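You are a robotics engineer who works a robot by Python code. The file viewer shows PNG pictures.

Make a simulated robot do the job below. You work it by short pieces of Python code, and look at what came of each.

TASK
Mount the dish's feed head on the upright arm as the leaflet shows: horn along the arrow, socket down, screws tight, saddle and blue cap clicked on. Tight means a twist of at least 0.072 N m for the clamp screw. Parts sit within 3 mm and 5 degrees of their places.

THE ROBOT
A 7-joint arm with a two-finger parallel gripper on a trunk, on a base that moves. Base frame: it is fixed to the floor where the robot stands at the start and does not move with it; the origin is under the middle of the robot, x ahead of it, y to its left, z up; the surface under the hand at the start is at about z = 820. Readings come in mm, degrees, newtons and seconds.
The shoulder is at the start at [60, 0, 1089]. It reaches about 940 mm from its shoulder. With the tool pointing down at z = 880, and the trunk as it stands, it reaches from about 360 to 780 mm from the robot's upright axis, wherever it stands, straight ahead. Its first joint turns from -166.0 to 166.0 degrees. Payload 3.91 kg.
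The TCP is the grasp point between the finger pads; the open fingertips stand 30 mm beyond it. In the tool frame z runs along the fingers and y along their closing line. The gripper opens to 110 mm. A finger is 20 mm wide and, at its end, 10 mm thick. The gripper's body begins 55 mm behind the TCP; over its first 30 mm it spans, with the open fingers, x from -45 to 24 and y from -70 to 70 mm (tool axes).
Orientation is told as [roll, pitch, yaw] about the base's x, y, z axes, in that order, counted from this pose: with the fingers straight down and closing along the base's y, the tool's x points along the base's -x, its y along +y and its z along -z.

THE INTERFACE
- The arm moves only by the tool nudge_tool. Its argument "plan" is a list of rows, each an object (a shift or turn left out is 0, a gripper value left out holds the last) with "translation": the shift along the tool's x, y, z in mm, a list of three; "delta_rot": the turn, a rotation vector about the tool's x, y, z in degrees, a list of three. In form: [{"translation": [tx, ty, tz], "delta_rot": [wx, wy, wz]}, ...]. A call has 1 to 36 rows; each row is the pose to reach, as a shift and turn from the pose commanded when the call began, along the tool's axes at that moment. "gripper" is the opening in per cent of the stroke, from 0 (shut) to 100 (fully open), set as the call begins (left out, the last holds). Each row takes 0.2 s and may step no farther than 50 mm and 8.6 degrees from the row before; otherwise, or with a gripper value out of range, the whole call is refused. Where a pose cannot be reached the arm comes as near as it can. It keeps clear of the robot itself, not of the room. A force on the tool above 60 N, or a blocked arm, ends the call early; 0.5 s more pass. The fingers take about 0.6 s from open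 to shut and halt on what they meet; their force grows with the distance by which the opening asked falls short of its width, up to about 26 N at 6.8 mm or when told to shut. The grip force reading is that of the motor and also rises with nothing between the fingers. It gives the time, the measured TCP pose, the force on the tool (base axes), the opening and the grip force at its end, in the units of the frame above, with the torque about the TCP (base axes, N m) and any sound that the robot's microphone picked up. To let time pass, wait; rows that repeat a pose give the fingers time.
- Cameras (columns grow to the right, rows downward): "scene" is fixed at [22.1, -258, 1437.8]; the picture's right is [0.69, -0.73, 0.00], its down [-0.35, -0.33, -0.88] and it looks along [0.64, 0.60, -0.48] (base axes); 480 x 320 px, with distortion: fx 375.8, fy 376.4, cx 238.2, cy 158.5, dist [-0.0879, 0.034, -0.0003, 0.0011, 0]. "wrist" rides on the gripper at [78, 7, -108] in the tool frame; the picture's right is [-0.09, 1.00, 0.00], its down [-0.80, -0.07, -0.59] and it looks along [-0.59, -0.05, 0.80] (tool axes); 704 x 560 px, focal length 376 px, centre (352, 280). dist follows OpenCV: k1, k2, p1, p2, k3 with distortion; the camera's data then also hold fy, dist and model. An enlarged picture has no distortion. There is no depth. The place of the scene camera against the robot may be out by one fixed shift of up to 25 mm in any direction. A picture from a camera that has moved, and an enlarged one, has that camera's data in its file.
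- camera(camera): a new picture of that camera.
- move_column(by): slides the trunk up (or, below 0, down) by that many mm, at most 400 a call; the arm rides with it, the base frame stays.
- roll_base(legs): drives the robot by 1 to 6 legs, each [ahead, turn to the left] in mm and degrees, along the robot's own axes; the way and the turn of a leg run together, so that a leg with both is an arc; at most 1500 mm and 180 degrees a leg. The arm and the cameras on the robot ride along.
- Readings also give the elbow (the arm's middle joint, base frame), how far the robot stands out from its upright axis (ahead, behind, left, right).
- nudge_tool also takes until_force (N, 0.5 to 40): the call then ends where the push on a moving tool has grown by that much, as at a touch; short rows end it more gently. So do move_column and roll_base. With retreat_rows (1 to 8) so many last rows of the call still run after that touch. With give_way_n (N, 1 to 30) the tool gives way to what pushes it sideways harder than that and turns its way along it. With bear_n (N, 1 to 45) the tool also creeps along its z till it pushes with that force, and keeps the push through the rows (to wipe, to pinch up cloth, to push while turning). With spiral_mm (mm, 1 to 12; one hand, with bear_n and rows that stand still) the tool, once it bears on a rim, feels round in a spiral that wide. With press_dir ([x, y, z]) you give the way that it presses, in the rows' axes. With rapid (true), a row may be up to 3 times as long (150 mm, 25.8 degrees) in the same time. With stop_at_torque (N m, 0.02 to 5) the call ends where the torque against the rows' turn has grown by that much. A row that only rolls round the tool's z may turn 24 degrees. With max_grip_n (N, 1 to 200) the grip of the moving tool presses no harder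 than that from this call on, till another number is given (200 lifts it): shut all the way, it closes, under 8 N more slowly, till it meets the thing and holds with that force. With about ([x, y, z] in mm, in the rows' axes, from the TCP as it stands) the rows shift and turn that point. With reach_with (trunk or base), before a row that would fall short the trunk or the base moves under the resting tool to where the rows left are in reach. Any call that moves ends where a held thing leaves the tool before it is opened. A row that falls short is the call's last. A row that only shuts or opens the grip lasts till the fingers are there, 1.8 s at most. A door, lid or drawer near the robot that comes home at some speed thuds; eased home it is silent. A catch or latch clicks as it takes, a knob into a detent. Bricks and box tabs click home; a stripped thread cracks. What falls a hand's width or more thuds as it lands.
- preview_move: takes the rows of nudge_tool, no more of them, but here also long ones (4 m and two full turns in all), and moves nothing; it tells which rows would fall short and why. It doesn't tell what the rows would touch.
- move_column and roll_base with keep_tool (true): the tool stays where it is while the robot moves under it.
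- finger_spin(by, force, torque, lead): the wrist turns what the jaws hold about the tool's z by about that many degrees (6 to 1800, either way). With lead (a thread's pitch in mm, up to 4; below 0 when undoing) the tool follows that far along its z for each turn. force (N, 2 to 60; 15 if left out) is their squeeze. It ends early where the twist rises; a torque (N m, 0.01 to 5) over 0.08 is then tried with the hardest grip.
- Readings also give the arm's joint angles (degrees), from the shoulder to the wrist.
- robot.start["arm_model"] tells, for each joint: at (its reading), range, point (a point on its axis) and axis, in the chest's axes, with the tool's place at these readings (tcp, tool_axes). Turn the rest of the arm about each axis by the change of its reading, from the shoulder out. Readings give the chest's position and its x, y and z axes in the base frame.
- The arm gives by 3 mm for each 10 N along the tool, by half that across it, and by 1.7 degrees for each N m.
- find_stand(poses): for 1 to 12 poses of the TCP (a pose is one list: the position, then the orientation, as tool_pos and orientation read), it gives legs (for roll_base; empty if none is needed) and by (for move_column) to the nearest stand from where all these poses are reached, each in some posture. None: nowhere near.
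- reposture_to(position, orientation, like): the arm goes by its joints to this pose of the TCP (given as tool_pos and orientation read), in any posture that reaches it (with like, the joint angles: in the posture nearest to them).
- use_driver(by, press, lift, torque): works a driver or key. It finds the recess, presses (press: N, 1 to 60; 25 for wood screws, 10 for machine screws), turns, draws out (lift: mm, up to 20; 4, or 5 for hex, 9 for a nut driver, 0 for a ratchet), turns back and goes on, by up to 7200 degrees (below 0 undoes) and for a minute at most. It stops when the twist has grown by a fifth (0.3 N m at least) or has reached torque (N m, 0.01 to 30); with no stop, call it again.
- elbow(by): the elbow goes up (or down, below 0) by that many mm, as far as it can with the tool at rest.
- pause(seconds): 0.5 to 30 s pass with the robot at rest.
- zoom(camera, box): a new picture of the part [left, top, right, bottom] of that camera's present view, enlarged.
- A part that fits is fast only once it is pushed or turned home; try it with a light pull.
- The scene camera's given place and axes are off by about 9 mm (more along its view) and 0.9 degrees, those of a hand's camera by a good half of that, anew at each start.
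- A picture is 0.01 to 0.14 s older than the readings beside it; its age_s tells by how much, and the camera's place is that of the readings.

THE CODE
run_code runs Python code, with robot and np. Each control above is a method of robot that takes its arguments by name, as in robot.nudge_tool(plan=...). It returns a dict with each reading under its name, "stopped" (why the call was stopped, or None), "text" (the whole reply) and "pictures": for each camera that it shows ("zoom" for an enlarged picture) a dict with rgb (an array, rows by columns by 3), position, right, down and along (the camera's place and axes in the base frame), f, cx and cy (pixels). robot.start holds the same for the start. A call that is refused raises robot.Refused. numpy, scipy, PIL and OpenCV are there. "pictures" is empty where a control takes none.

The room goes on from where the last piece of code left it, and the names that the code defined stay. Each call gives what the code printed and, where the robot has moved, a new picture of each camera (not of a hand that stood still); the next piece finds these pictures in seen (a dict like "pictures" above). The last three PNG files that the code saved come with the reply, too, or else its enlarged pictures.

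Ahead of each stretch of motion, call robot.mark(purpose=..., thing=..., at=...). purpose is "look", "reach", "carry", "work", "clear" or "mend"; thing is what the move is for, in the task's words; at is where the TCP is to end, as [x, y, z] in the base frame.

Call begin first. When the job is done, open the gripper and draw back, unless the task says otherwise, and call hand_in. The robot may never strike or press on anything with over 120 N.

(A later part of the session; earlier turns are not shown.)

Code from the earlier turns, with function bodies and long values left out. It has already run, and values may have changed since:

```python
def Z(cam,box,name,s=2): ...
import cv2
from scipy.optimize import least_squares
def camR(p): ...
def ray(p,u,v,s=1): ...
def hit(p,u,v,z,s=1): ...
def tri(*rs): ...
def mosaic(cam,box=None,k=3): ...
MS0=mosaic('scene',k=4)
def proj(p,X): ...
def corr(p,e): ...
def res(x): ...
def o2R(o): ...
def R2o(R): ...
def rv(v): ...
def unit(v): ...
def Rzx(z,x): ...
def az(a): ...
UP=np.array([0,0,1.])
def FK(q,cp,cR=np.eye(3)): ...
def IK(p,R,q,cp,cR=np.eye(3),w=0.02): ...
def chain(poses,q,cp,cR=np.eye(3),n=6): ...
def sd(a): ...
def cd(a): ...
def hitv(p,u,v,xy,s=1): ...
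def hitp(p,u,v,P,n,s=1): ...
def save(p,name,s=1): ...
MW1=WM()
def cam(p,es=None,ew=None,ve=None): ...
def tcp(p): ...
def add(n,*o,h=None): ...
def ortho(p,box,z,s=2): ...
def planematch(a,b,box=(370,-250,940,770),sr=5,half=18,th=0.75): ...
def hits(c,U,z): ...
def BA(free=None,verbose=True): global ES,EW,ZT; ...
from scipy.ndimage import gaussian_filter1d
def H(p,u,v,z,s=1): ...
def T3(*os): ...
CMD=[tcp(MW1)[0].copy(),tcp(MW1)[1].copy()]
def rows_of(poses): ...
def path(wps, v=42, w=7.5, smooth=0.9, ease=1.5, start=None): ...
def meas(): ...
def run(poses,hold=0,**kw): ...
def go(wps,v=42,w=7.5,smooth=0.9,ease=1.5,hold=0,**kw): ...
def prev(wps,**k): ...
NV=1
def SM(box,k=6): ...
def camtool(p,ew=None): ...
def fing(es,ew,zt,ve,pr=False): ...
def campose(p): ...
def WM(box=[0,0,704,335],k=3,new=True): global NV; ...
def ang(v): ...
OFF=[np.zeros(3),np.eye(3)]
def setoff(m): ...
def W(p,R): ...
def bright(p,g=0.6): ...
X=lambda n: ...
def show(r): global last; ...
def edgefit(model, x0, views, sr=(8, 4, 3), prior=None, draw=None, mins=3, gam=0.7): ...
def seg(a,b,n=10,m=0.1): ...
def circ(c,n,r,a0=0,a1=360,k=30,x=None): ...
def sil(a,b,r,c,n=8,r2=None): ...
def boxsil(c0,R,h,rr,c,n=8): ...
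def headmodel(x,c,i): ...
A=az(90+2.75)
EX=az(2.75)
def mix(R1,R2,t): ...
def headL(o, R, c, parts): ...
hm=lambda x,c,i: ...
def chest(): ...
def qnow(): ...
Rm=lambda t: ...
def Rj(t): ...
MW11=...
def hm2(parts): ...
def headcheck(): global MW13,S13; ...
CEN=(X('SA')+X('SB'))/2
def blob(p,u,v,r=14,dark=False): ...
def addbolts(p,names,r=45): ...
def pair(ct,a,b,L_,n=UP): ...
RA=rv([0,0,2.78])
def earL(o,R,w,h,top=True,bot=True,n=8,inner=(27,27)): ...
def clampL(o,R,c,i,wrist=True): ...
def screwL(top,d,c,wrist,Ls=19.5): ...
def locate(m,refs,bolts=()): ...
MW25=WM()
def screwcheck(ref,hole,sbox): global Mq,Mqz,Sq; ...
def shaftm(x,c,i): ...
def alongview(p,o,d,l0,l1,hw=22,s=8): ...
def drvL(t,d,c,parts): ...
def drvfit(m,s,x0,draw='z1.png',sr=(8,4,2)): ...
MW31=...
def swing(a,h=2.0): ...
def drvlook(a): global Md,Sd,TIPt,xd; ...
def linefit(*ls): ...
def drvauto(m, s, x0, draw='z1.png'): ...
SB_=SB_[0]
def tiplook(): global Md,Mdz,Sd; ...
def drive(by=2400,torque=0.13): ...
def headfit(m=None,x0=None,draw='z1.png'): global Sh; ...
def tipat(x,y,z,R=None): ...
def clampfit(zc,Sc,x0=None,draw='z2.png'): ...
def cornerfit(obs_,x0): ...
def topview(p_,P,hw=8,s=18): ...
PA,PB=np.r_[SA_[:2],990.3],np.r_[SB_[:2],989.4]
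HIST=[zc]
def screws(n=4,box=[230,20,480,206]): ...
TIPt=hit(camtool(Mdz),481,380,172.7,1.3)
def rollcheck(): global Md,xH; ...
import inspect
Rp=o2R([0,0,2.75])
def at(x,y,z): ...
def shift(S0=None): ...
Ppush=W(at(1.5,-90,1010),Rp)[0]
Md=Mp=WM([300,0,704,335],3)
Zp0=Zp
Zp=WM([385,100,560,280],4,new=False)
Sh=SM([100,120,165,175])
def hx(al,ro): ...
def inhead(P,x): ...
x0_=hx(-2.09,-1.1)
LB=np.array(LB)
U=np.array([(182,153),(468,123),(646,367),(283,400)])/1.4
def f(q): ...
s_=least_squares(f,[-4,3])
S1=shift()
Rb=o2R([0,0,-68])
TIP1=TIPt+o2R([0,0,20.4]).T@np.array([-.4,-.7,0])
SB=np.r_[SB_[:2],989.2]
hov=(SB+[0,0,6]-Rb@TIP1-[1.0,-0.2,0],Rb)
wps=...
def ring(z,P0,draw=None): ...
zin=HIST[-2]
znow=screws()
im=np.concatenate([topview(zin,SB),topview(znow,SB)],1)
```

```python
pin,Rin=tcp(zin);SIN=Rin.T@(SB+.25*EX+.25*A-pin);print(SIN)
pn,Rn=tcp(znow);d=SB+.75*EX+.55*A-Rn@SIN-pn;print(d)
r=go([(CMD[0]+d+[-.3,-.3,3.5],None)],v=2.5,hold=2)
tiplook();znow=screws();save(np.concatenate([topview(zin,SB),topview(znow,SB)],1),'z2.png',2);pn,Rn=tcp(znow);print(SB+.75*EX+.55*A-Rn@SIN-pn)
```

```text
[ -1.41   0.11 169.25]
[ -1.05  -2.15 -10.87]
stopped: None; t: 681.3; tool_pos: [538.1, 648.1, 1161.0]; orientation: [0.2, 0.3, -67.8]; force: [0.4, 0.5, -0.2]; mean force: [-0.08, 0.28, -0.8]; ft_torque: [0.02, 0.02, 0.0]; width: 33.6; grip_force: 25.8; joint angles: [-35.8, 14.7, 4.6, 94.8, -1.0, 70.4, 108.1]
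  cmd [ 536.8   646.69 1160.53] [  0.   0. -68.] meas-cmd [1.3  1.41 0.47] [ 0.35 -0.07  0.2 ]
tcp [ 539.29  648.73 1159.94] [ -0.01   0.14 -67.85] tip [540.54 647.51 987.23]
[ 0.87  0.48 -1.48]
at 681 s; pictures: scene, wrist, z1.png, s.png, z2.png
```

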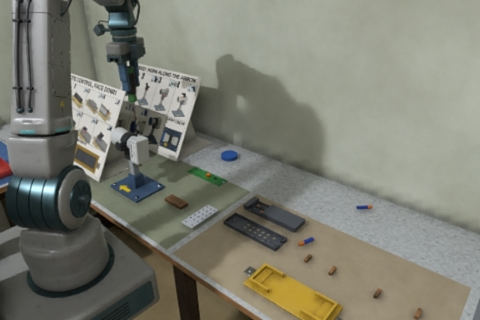

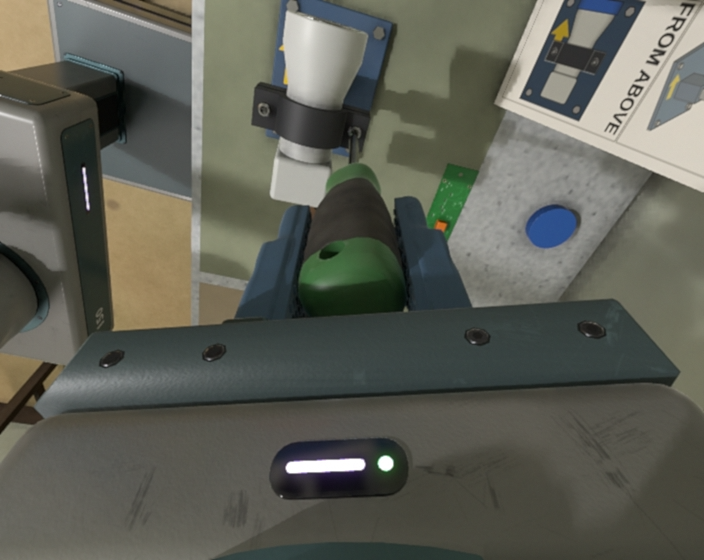

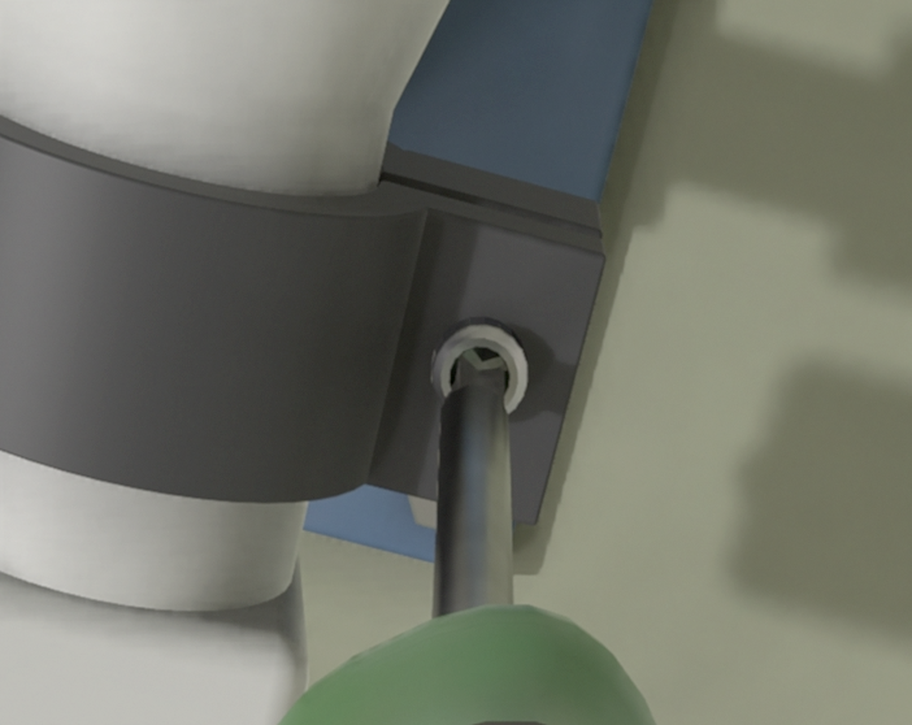

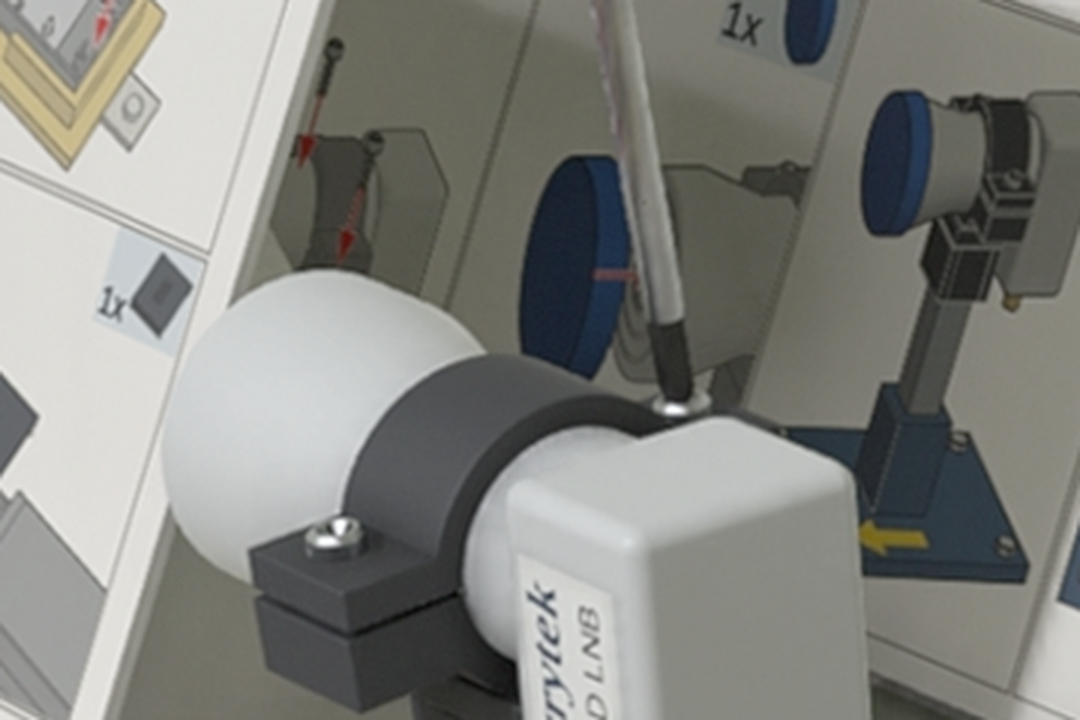

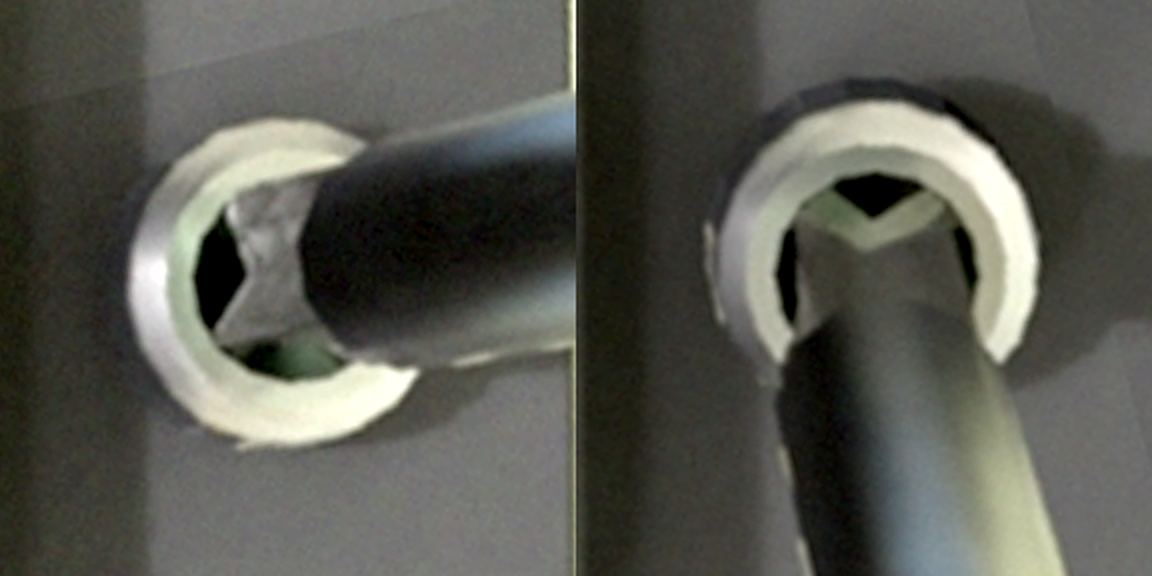

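```python
Sref=SM([100,120,165,175])
Rk=CMD[1].copy()
r=go([(CMD[0]+[.7,.4,-7],None)],v=1.2,until_force=6)
def twist(deg,w=9,**kw):
    # deg>0: anticlockwise seen from above (undoes)
    n=int(np.ceil(abs(deg)/w));rows=[{'translation':[0,0,-0.7*deg*(i+1)/n/360],'delta_rot':[0,0,-deg*(i+1)/n]} for i in range(n)]
    r=show(robot.nudge_tool(plan=rows,about=[float(SIN[0]),float(SIN[1]),0.],**kw));CMD[0],CMD[1]=meas();return r
if r['stopped']:
    r=twist(135,w=8,bear_n=8)
tiplook();screws();S1=shift()
```

```text
stopped: stopped in row 7: the force on the tool changed by as much as was asked; the commanded pose now lies on the row's line, as far along as the tool got; t: 683.2; tool_pos: [537.0, 647.3, 1158.9]; orientation: [0.6, 0.2, -67.8]; force: [-0.2, 0.1, 1.2]; ft_torque: [0.05, -0.01, 0.04]; width: 33.6; grip_force: 26.1; joint angles: [-36.0, 14.3, 4.6, 95.6, -1.2, 69.5, 108.2]
  cmd [ 537.   647.3 1158.9] [  0.6   0.2 -67.8] meas-cmd [0. 0. 0.] [0. 0. 0.]
stopped: None; t: 687.2; tool_pos: [536.4, 645.5, 1160.1]; orientation: [-0.4, -0.6, 67.0]; force: [0.3, 0.0, 8.8]; ft_torque: [0.09, -0.19, -0.04]; width: 33.6; grip_force: 26.0; joint angles: [-20.7, 15.1, 22.9, 95.8, -6.2, 69.7, -22.3]
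tcp [ 538.01  645.49 1159.64] [-0.27 -0.54 66.99] tip [539.5  648.84 986.96]
label px [ 0.   -0.12] score 0.99 along, across [0.11 0.08]
ear px [0.25 0.12] score 1.00 along, across [-0.21 -0.  ]
at 691 s; pictures: scene, wrist, z1.png, s.png, z2.png
```

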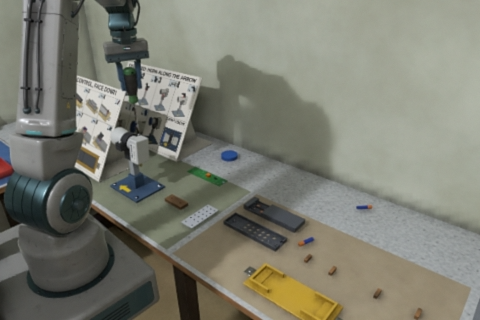

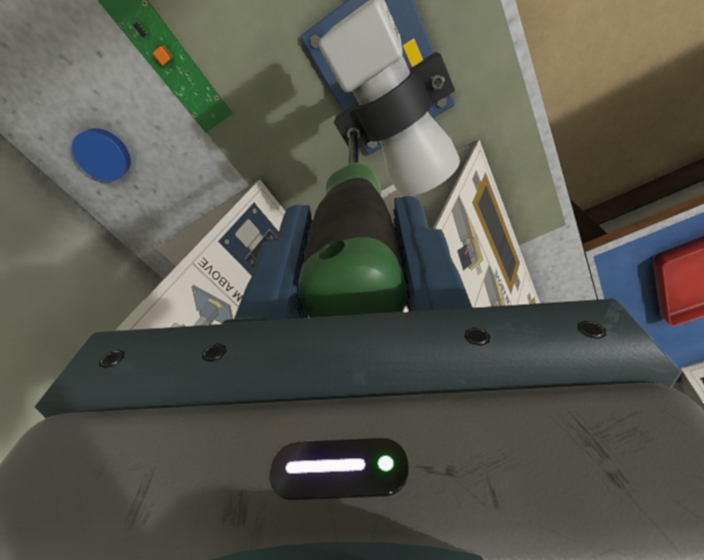

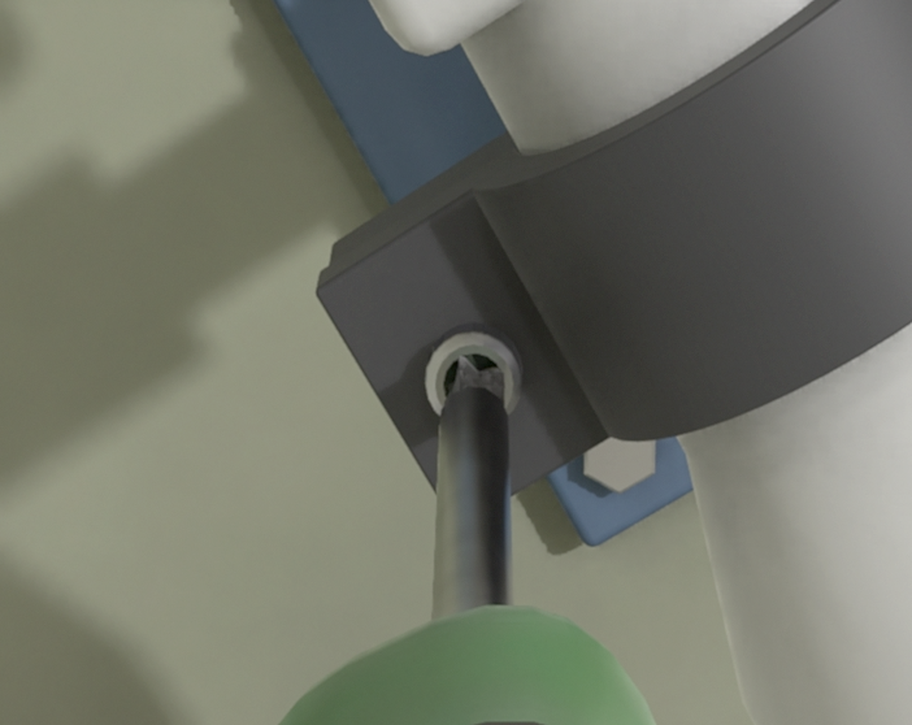

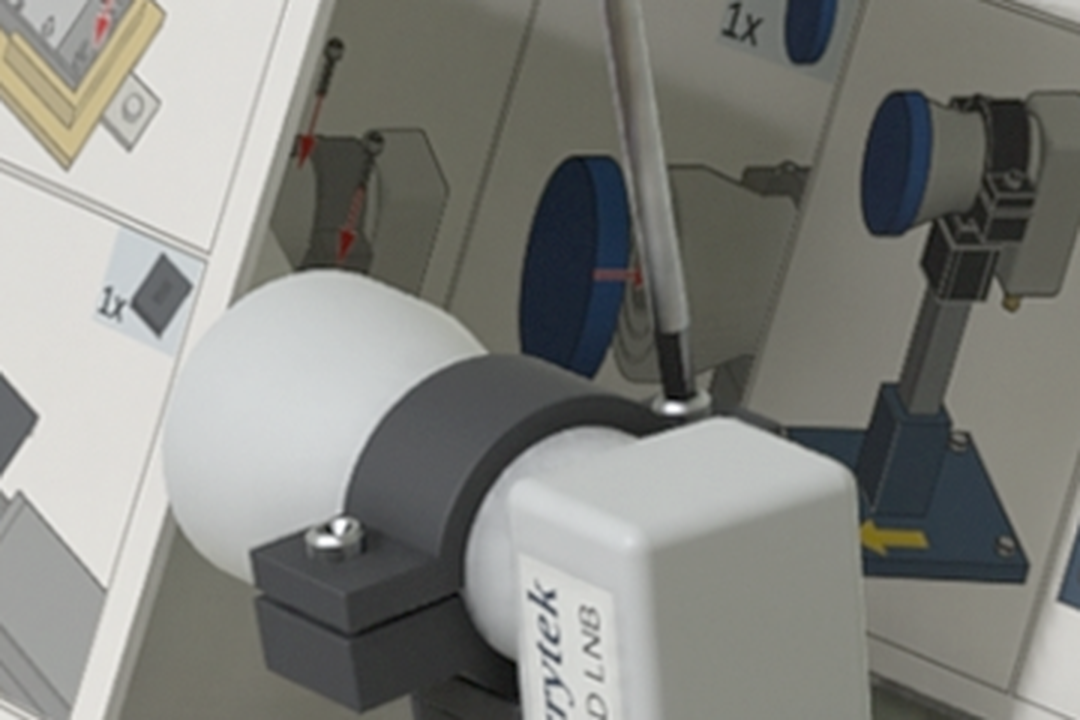

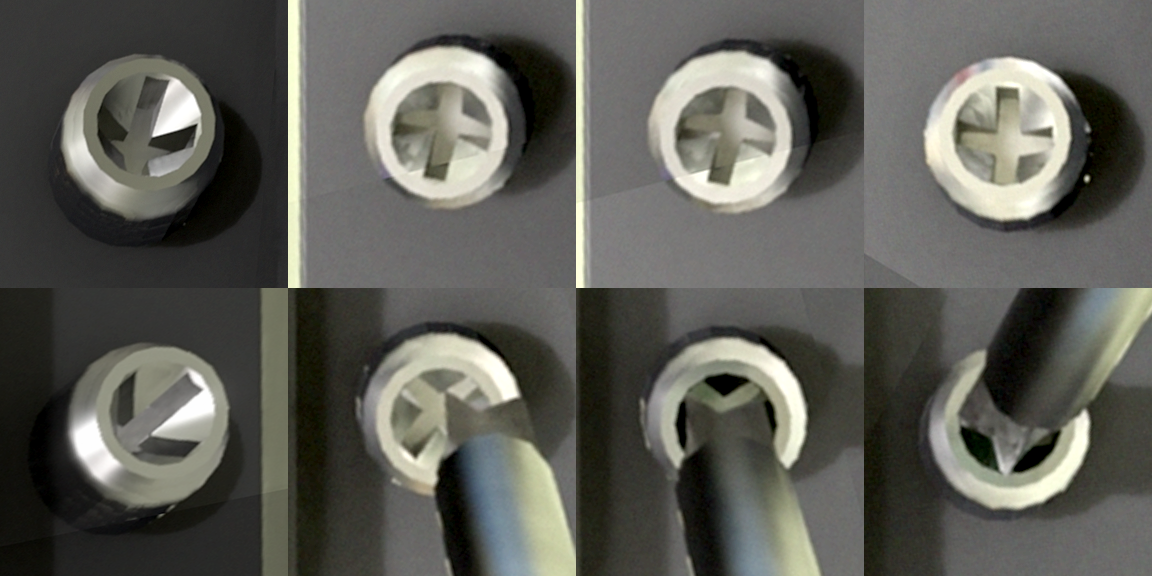

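```python
p0,Rc=meas();CMD[0],CMD[1]=p0-[0,0,2],Rc
Ppush=W(at(1.5,-91,1011),Rp)[0]
wps=[(p0+[0,0,10],Rc),(W(at(34,-14,1176),Rp)[0],mix(Rc,Rp,.15)),(W(at(34,-76,1165),Rp)[0],mix(Rc,Rp,.5)),(W(at(2,-98,1100),Rp)[0],Rp),W(at(1.5,-96,1045),Rp),(Ppush-1.5*A,Rp)]
P=path(wps[:1],v=6,ease=1)[:-1];P=P+path(wps,v=36,smooth=.6,start=P[-1])
robot.mark(purpose='mend',thing='feed head',at=list(Ppush))
r=run(P,hold=1)
def pushlook(new=True):
    global Md,Mp,Zp,Sh
    Md=Mp=WM([300,0,704,335],3)
    for r_ in (MW31,MW1,MW25,MW11,MS0): planematch(r_,Mp,half=14)
    BA(free=[NV],verbose=False);print('tcp',RA.T@(tcp(Mp)[0]-CEN),R2o(tcp(Mp)[1]))
    Sh=SM([100,120,165,175]);best=None
    g=cv2.GaussianBlur(bright(Sh,.7).astype(np.float32),(0,0),1.0);G=np.minimum(np.sqrt((cv2.Sobel(g,-1,1,0)**2+cv2.Sobel(g,-1,0,1)**2).sum(2)),80);c=cam(Sh)
    g=cv2.GaussianBlur(bright(Mp,.7).astype(np.float32),(0,0),2.0);G2=np.minimum(np.sqrt((cv2.Sobel(g,-1,1,0)**2+cv2.Sobel(g,-1,0,1)**2).sum(2)),80);c2=cam(Mp)
    for ro in np.arange(-8,8.1,1):
        for ax in np.arange(-6,5.1,.5):
            x=hx(ax,ro);sc=0
            for cc,GG,pp in((c,G,'bhs'),(c2,G2,'b')):
                U=proj(cc,np.concatenate(hm2([pp])(x,cc,0))).astype(np.float32);sc+=cv2.remap(GG,U[:,:1],U[:,1:],cv2.INTER_LINEAR).mean()
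            if best is None or sc>best[0]: best=(sc,x)
    x=edgefit(hm2(['bhs','bn']),best[1],[Sh,Mp],sr=(5,3,2),prior=[.5,2,.5,1,3,1],draw='z1.png');print('head',RA.T@(x[:3]-CEN-[0,0,1]),'pitch roll yaw',RA.T@x[3:])
    screws(box=[480,70,660,310])
pushlook()
```

```text
stopped: None; t: 694.9; tool_pos: [509.5, 554.5, 1010.8]; orientation: [-0.2, 0.6, 2.7]; force: [0.6, 0.3, -1.7]; ft_torque: [-0.04, -0.01, 0.02]; width: 33.6; grip_force: 25.7; joint angles: [-20.3, 15.1, 12.9, 122.1, -4.7, 43.8, 33.2]
  cmd [ 509.96  553.81 1013.19] [0.   0.   2.75] meas-cmd [-0.46  0.69 -2.39] [-0.23  0.59 -0.05]
tcp [  0.16 -91.85  32.13] [-0.19  0.54  2.77]
fit [506.18 641.58 979.25  -0.42   3.34  -0.14] median px 0.35 n [55, 38]
head [-0.82 -4.15  0.24] pitch roll yaw [-0.26  3.35 -0.14]
at 695 s; pictures: scene, wrist, z1.png, z2.png
```

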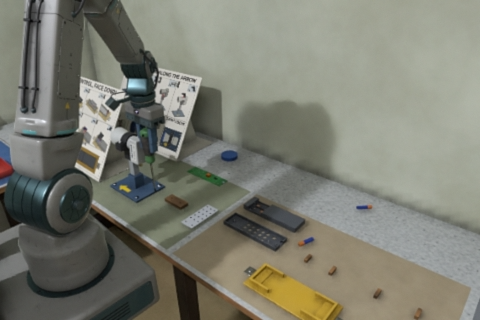

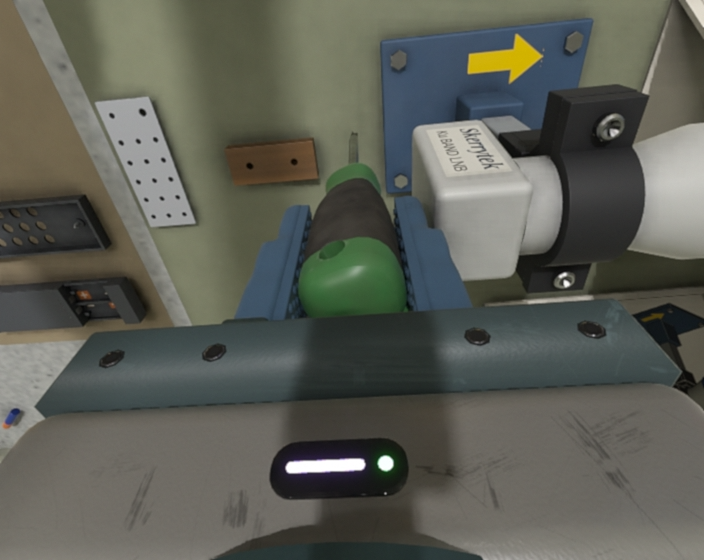

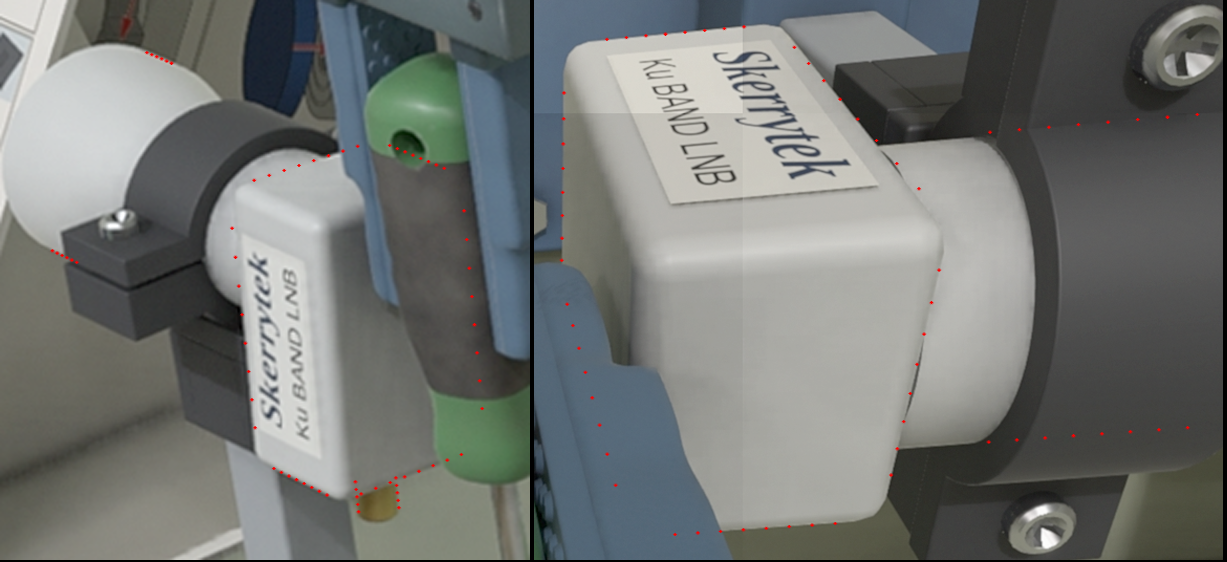

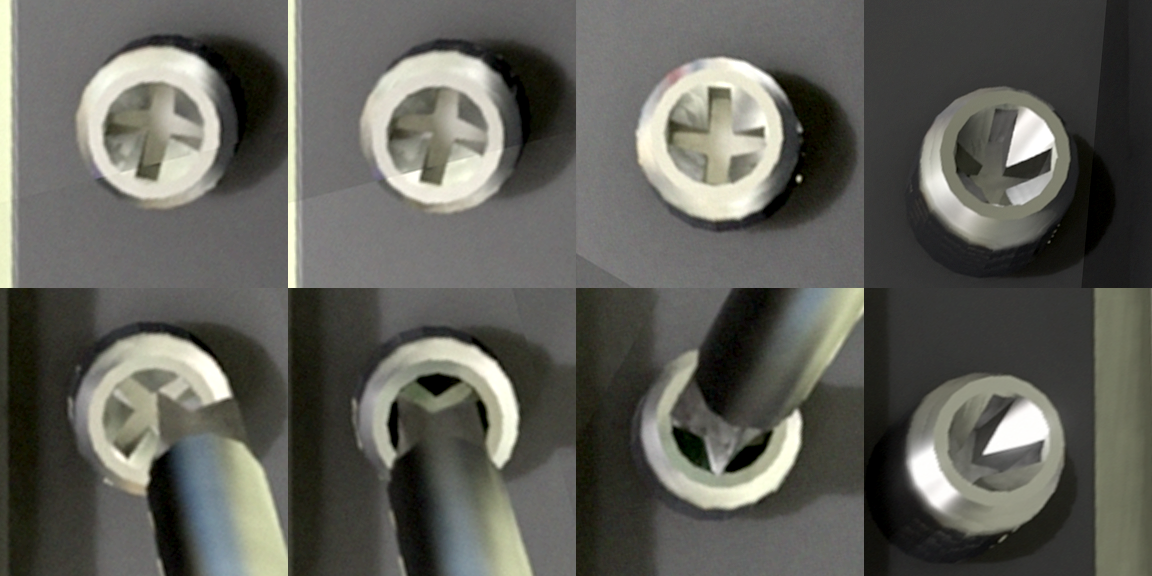

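```python
Sref=SM([100,120,165,175]);XREF=np.array([-4.15,3.2])
def track(S0=None,q0=None,verbose=True):
    # photometric tracking of the label and socket in the fixed scene camera: along, roll
    S0=Sref if S0 is None else S0;q0=XREF if q0 is None else q0
    S1=SM([100,120,165,175]);c=cam(S0)
    a,b=np.meshgrid(np.arange(-53,-25.9,.5),np.arange(-40,17,.5));Ps=[np.c_[np.full(a.size,-22.6),a.ravel(),b.ravel()]]
    a,b=np.meshgrid(np.arange(-7,7,.4),np.arange(-71,-62,.4));Ps.append(np.c_[a.ravel()*.85,-40-a.ravel()*.52,b.ravel()])
    t,rr=np.meshgrid(np.radians(np.arange(120,185,1.5)),np.arange(24,30,.3));Ph=np.c_[(rr*np.cos(t)).ravel(),np.full(t.size,64),(rr*np.sin(t)).ravel()];Ps.append(Ph)
    g=[cv2.GaussianBlur(bright(S,.7).astype(np.float32),(0,0),.8) for S in(S0,S1)]
    def smp(i,q,k):
        x=hx(q[0],q[1] if k<2 else 0);U=proj(c,(rv(x[3:])@RA@Ps[k].T).T+x[:3]).astype(np.float32);v=cv2.remap(g[i],U[:,:1],U[:,1:],cv2.INTER_CUBIC).reshape(-1,3);v=v-v.mean(0);return v.ravel()/np.linalg.norm(v)
    T=[smp(0,q0,k) for k in range(3)];sc=lambda q:[T[k]@smp(1,q,k) for k in range(3)]
    best=max(((sum(sc((a,b))),a,b) for a in np.arange(-11,7,.7) for b in np.arange(-9,9.1,1.5)))
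    from scipy.optimize import minimize
    s=minimize(lambda q:-sum(sc(q)),best[1:],method='Nelder-Mead',options=dict(xatol=.02,fatol=1e-4,initial_simplex=np.array(best[1:])+[[0,0],[.4,0],[0,.8]]))
    print('tracked along, roll',s.x,'scores',np.round(sc(s.x),2));save(bright(S1,.7),'a.png',2);return s.x
STRK=Sref;XTRK=XREF.copy()
Pp=CMD[0].copy()
robot.mark(purpose='mend',thing='feed head',at=list(Pp+10*A))
r=go([(Pp+10*A,None)],v=1.1,hold=3,until_force=14)
track()
```

```text
stopped: None; t: 697.8; tool_pos: [508.7, 557.8, 1012.1]; orientation: [-0.4, 0.5, 2.5]; force: [0.2, -7.3, 0.4]; mean force: [0.11, -7.51, 0.54]; ft_torque: [-0.12, -0.04, 0.04]; width: 33.7; grip_force: 26.0; joint angles: [-21.1, 15.4, 13.0, 121.7, -5.2, 44.0, 34.6]
  cmd [ 509.48  563.8  1013.19] [0.   0.   2.75] meas-cmd [-0.78 -6.   -1.09] [-0.42  0.48 -0.25]
tracked along, roll [-4.    3.29] scores [0.98 1.   0.99]
at 698 s; pictures: scene, wrist, a.png
```

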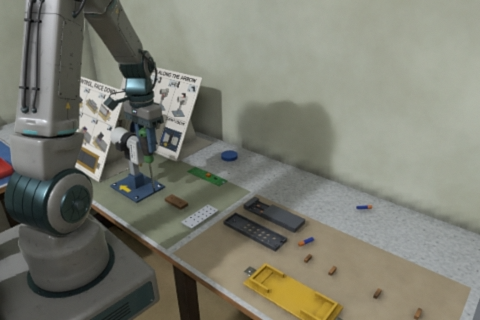

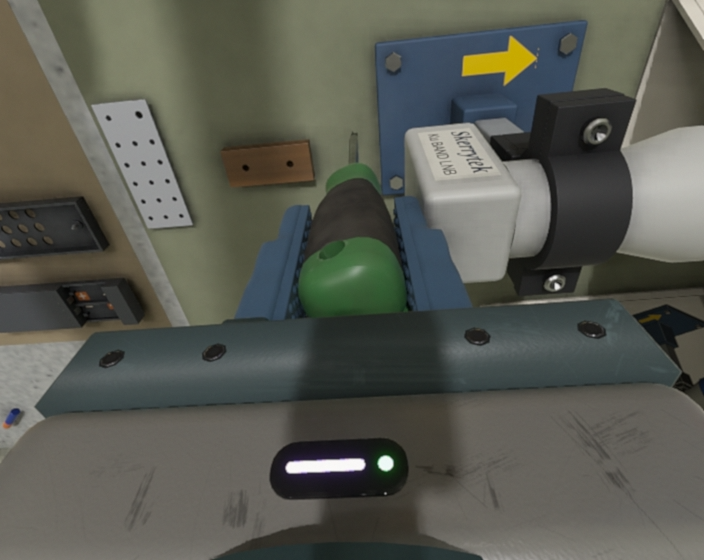

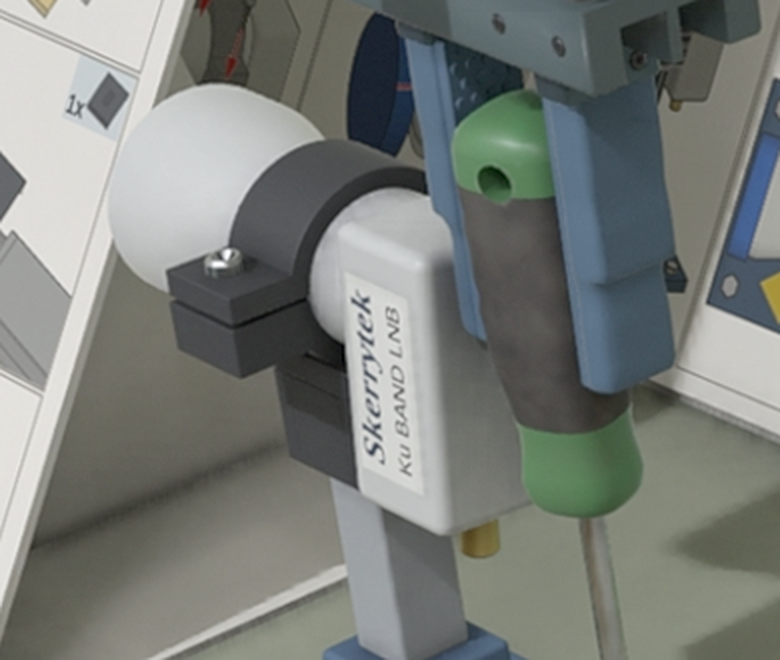

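```python
r=go([(Pp+13.5*A-.5*EX,None)],v=.7,hold=3,until_force=10)
track()
```

```text
stopped: None; t: 700.0; tool_pos: [508.4, 560.4, 1012.5]; orientation: [-0.7, 0.5, 2.7]; force: [-0.5, -11.4, 1.1]; mean force: [-0.25, -10.84, 0.66]; ft_torque: [-0.16, 0.01, 0.02]; width: 33.7; grip_force: 26.2; joint angles: [-21.4, 15.6, 13.0, 121.4, -5.4, 44.3, 34.9]
  cmd [ 508.81  567.27 1013.19] [0.   0.   2.75] meas-cmd [-0.41 -6.87 -0.69] [-0.72  0.47 -0.05]
tracked along, roll [-3.31  3.57] scores [0.85 0.93 0.61]
at 700 s; pictures: scene, wrist, a.png
```

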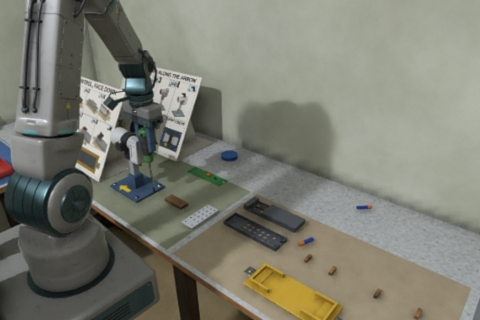

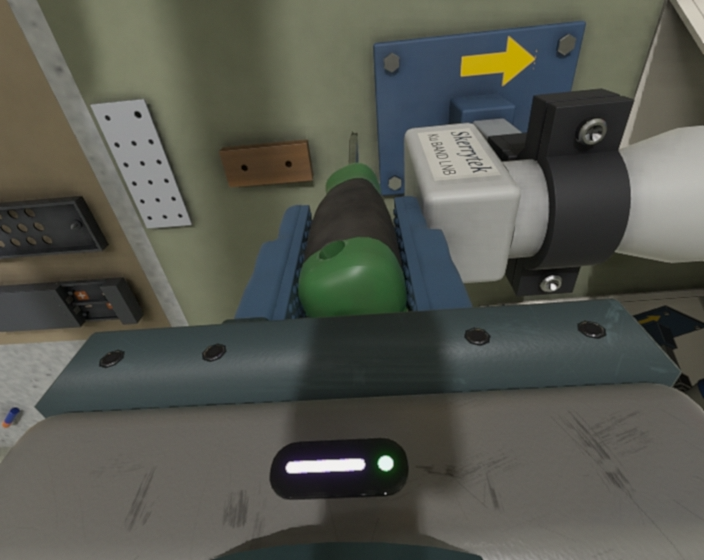

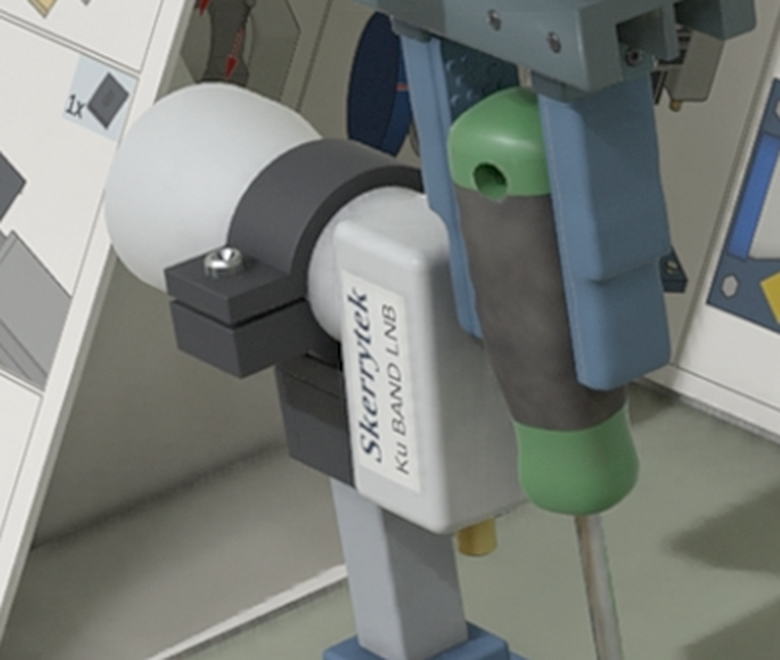

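```python
r=go([(Pp+16.3*A-2.5*EX,None)],v=.7,hold=3,until_force=8)
track();pushlook()
```

```text
stopped: None; t: 702.2; tool_pos: [507.6, 562.8, 1011.4]; orientation: [-0.8, 0.3, 2.4]; force: [3.2, -14.4, 1.2]; mean force: [3.28, -14.01, 0.12]; ft_torque: [-0.2, -0.07, -0.07]; width: 33.7; grip_force: 26.3; joint angles: [-22.0, 15.6, 13.0, 121.4, -5.7, 44.3, 35.9]
  cmd [ 506.68  569.97 1013.19] [0.   0.   2.75] meas-cmd [ 0.92 -7.17 -1.79] [-0.81  0.26 -0.35]
tracked along, roll [0.25 2.63] scores [0.97 0.84 0.24]
tcp [ -2.04 -82.83  34.41] [-0.76  0.3   2.5 ]
fit [506.13 646.74 979.65  -0.66   4.01  -0.15] median px 0.47 n [55, 34]
head [-0.62  1.01  0.63] pitch roll yaw [-0.47  4.04 -0.15]
at 702 s; pictures: scene, wrist, a.png, z1.png, z2.png
```

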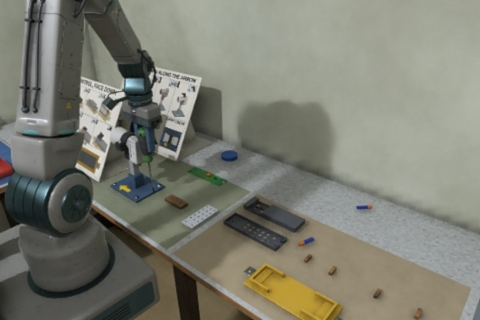

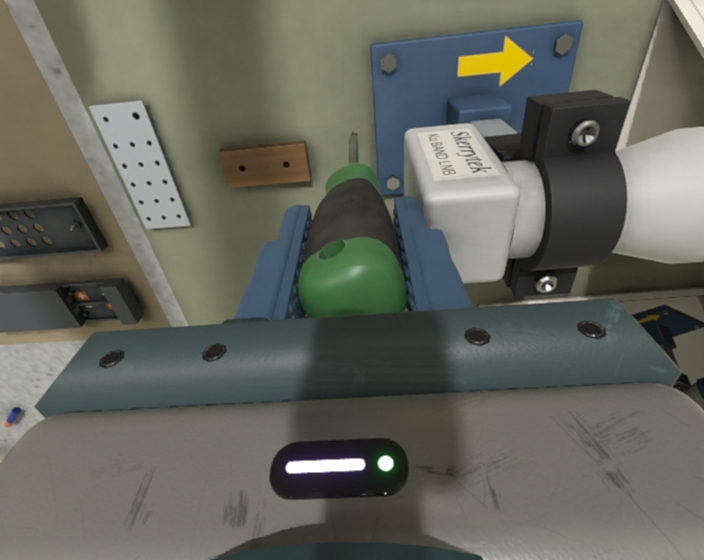

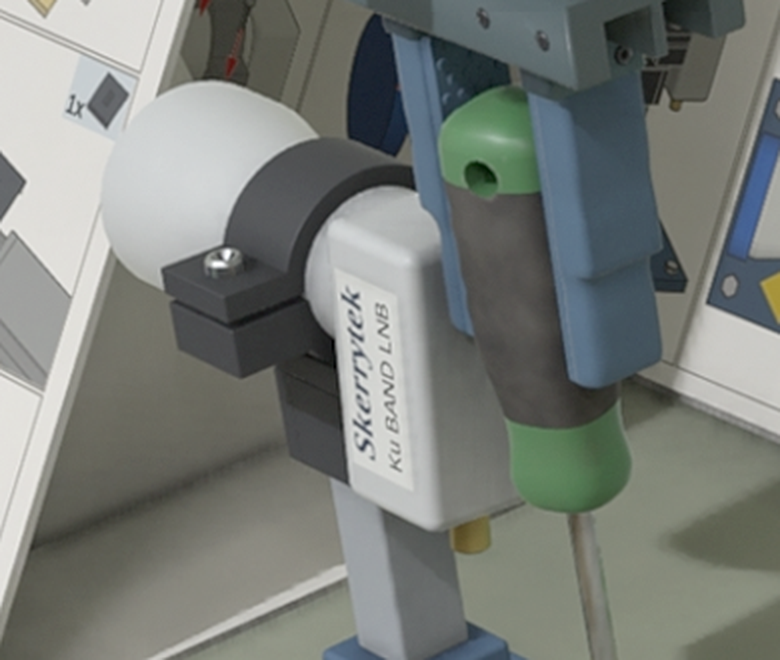

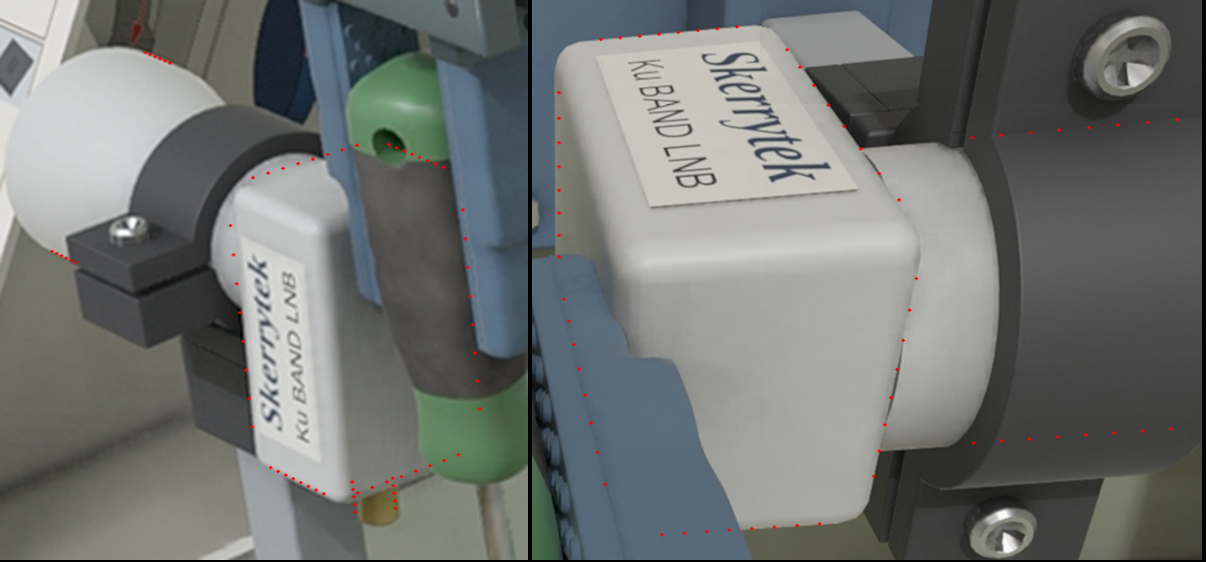

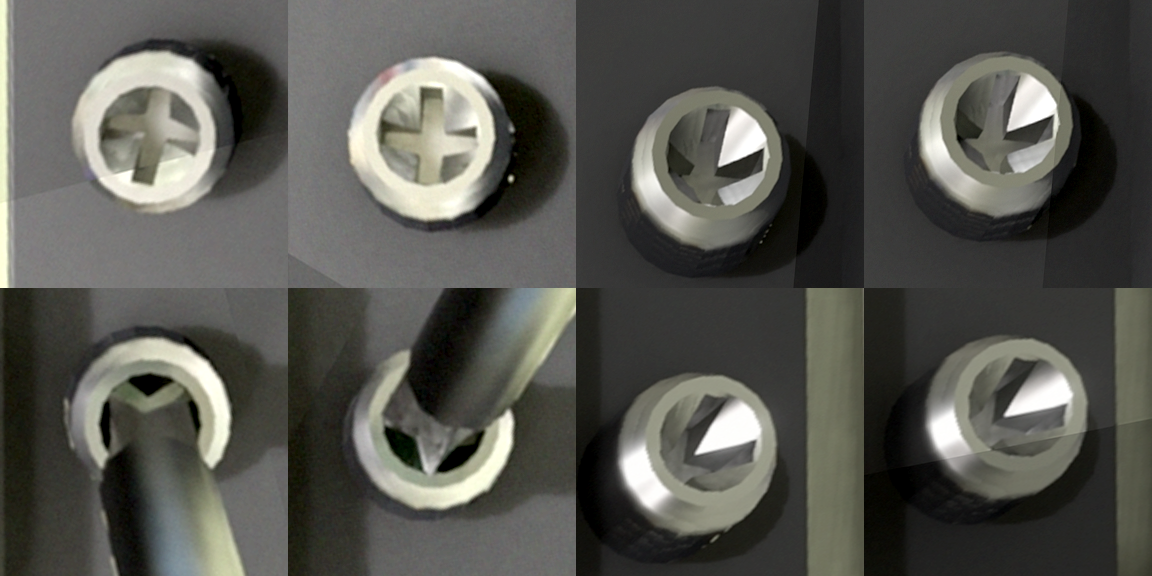

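```python
def edgeline(S,P,Q,sr=4,sign=0):
    c=cam(S);U=proj(c,np.array(seg(np.array(P),np.array(Q),60)));t=unit(U[-1]-U[0]);n=np.array([t[1],-t[0]]);n=n if n[0]>0 else -n
    g=cv2.GaussianBlur(bright(S,.7).astype(np.float32).mean(2),(0,0),.8)
    for r_ in (sr,1.5):
        s=np.arange(-r_-.5,r_+.51,.05);Qq=(U[:,None]+s[None,:,None]*n).astype(np.float32);I=cv2.remap(g,Qq[...,0],Qq[...,1],cv2.INTER_CUBIC)
        d=I[:,20:]-I[:,:-20];d=np.abs(d) if sign==0 else d*sign;e=s[10:-10][gaussian_filter1d(d,4,axis=1).argmax(1)];k=np.linspace(-1,1,60)
        ab=least_squares(lambda q:q[0]+q[1]*k-e,[np.median(e),0],loss='cauchy',f_scale=.3);U=U+(ab.x[0]+ab.x[1]*k)[:,None]*n
    N=unit(np.cross(ray(c,*U[0],1)[1],ray(c,*U[-1],1)[1]));return np.degrees(np.arctan(-N[2]/(N@EX))),np.median(np.abs(ab.fun)),U
def rollmeas(al,ro,draw='a.png'):
    S=SM([105,120,160,180]);x=hx(al,ro);Wd=lambda p:rv(x[3:])@RA@np.array(p,float)+x[:3];im=cv2.resize(bright(S,.7),None,fx=3,fy=3,interpolation=cv2.INTER_CUBIC)
    for nm,P,Q,sg in (('label rear edge',Wd([-22.6,-52,12]),Wd([-22.6,-52,-35]),-1),('box left',Wd([-21.6,-25,2]),Wd([-21.6,-25,-43]),1),('box right',Wd([21.6,-55,12]),Wd([21.6,-55,-43]),0),('post left',at(-10,10,895),at(-10,10,920),0),('post right',at(10,-10,878),at(10,-10,905),0),('post mid',at(-10,-10,880),at(-10,-10,915),-1)):
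        a,e,U=edgeline(S,P,Q,sign=sg);print(nm,'roll %.2f'%a,'res %.2f'%e)
        for u in U[::6]: cv2.circle(im,tuple((((u+.5)*3-.5)*16).astype(int)),16,(255,0,0),-1,cv2.LINE_AA,4)
    if draw: save(im,draw)
rollmeas(0.25,2.6)
```

```text
label rear edge roll 4.45 res 0.05
box left roll 4.28 res 0.05
box right roll 0.18 res 0.10
post left roll -0.22 res 0.00
post right roll 0.35 res 0.18
post mid roll 0.11 res 0.15
at 702 s; pictures: a.png
```

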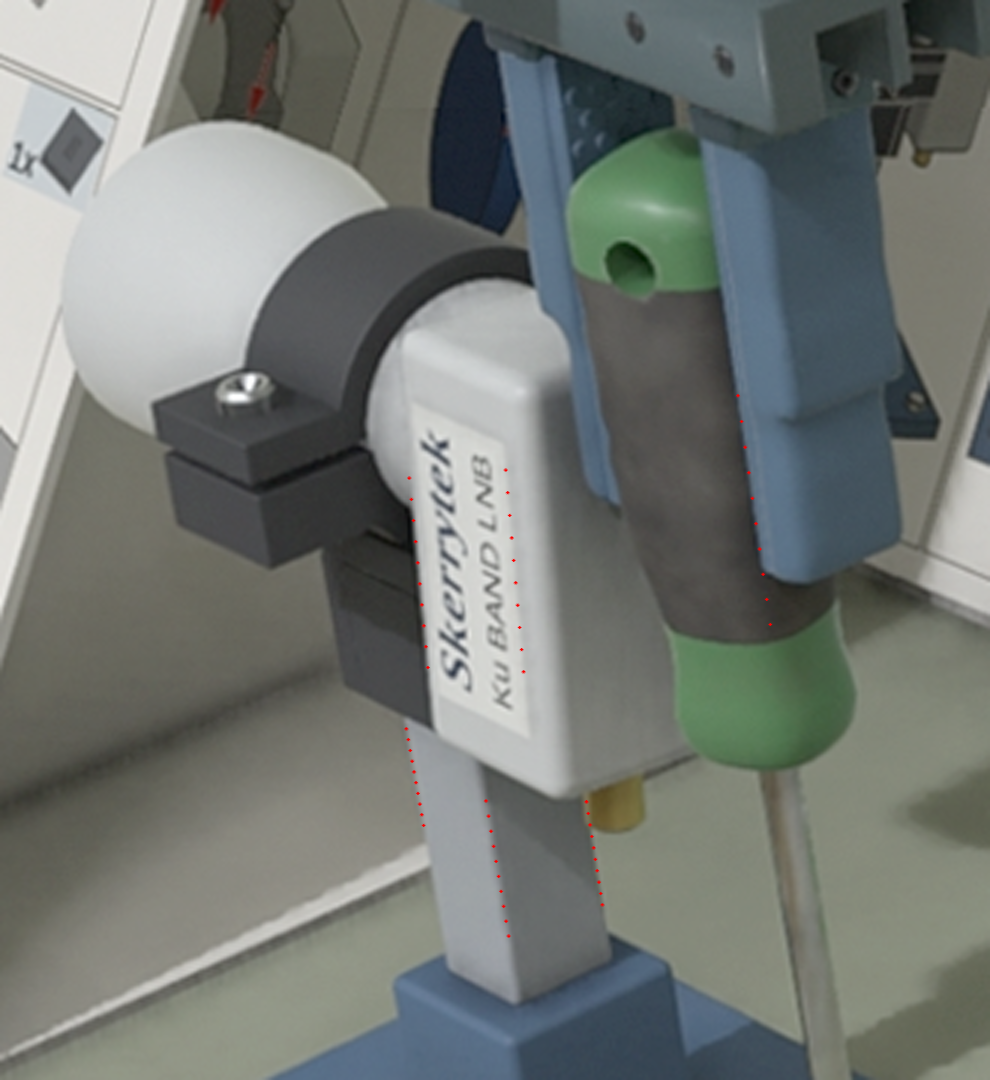

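```python
def Rtilt(th,yaw): return rv(EX*th)@o2R([0,0,yaw])
Rs_=Rtilt(50,92.75);print(Rs_)
wps=[W(at(-4,-96,1016),Rp),W(at(-50,-104,1024),Rtilt(0,30)),W(at(-66,-94,1006),Rtilt(25,62)),W(at(-65,-80,980),Rtilt(40,84)),W(at(-60,-69,956),Rs_)]
P=path(wps,v=25,smooth=.6);print(len(P))
for p,R in P: print(RA.T@(p+OFF[0]-CEN)+[0,0,CEN[2]],'tip',RA.T@(p+OFF[0]+R@TIPt-CEN)+[0,0,CEN[2]])
print(robot.preview_move(plan=rows_of(P))['text'])
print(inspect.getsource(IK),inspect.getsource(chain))
```

```text
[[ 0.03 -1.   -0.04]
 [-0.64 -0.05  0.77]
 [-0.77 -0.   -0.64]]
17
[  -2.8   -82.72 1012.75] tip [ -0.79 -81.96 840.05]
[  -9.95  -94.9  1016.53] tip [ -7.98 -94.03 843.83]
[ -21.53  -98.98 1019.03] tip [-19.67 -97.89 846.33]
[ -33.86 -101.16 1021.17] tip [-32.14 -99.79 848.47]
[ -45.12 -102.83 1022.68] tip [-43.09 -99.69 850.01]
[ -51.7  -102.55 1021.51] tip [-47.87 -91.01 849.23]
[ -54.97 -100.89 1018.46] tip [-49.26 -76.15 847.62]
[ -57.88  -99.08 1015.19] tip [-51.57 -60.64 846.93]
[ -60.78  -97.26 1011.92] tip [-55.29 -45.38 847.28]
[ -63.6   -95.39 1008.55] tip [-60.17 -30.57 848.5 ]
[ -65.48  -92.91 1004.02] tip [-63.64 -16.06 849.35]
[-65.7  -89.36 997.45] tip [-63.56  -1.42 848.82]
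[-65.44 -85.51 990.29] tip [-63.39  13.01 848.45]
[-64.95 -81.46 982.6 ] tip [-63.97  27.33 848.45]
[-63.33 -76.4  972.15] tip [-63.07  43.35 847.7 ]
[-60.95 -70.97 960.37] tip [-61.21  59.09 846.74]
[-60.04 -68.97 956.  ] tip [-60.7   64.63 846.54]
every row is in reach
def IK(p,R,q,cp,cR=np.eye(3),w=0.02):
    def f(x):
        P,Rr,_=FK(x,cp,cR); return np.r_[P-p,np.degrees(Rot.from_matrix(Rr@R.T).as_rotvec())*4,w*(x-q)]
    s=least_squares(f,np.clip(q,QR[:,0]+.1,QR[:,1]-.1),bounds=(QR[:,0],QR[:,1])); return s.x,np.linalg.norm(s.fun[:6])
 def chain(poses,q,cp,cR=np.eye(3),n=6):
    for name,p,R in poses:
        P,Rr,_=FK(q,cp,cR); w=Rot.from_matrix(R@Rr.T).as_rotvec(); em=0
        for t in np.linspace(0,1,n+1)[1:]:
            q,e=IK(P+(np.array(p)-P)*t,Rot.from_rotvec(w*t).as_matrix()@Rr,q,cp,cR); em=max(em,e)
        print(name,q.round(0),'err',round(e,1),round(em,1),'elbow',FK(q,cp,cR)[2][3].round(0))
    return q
at 702 s; pictures: scene, wrist
```

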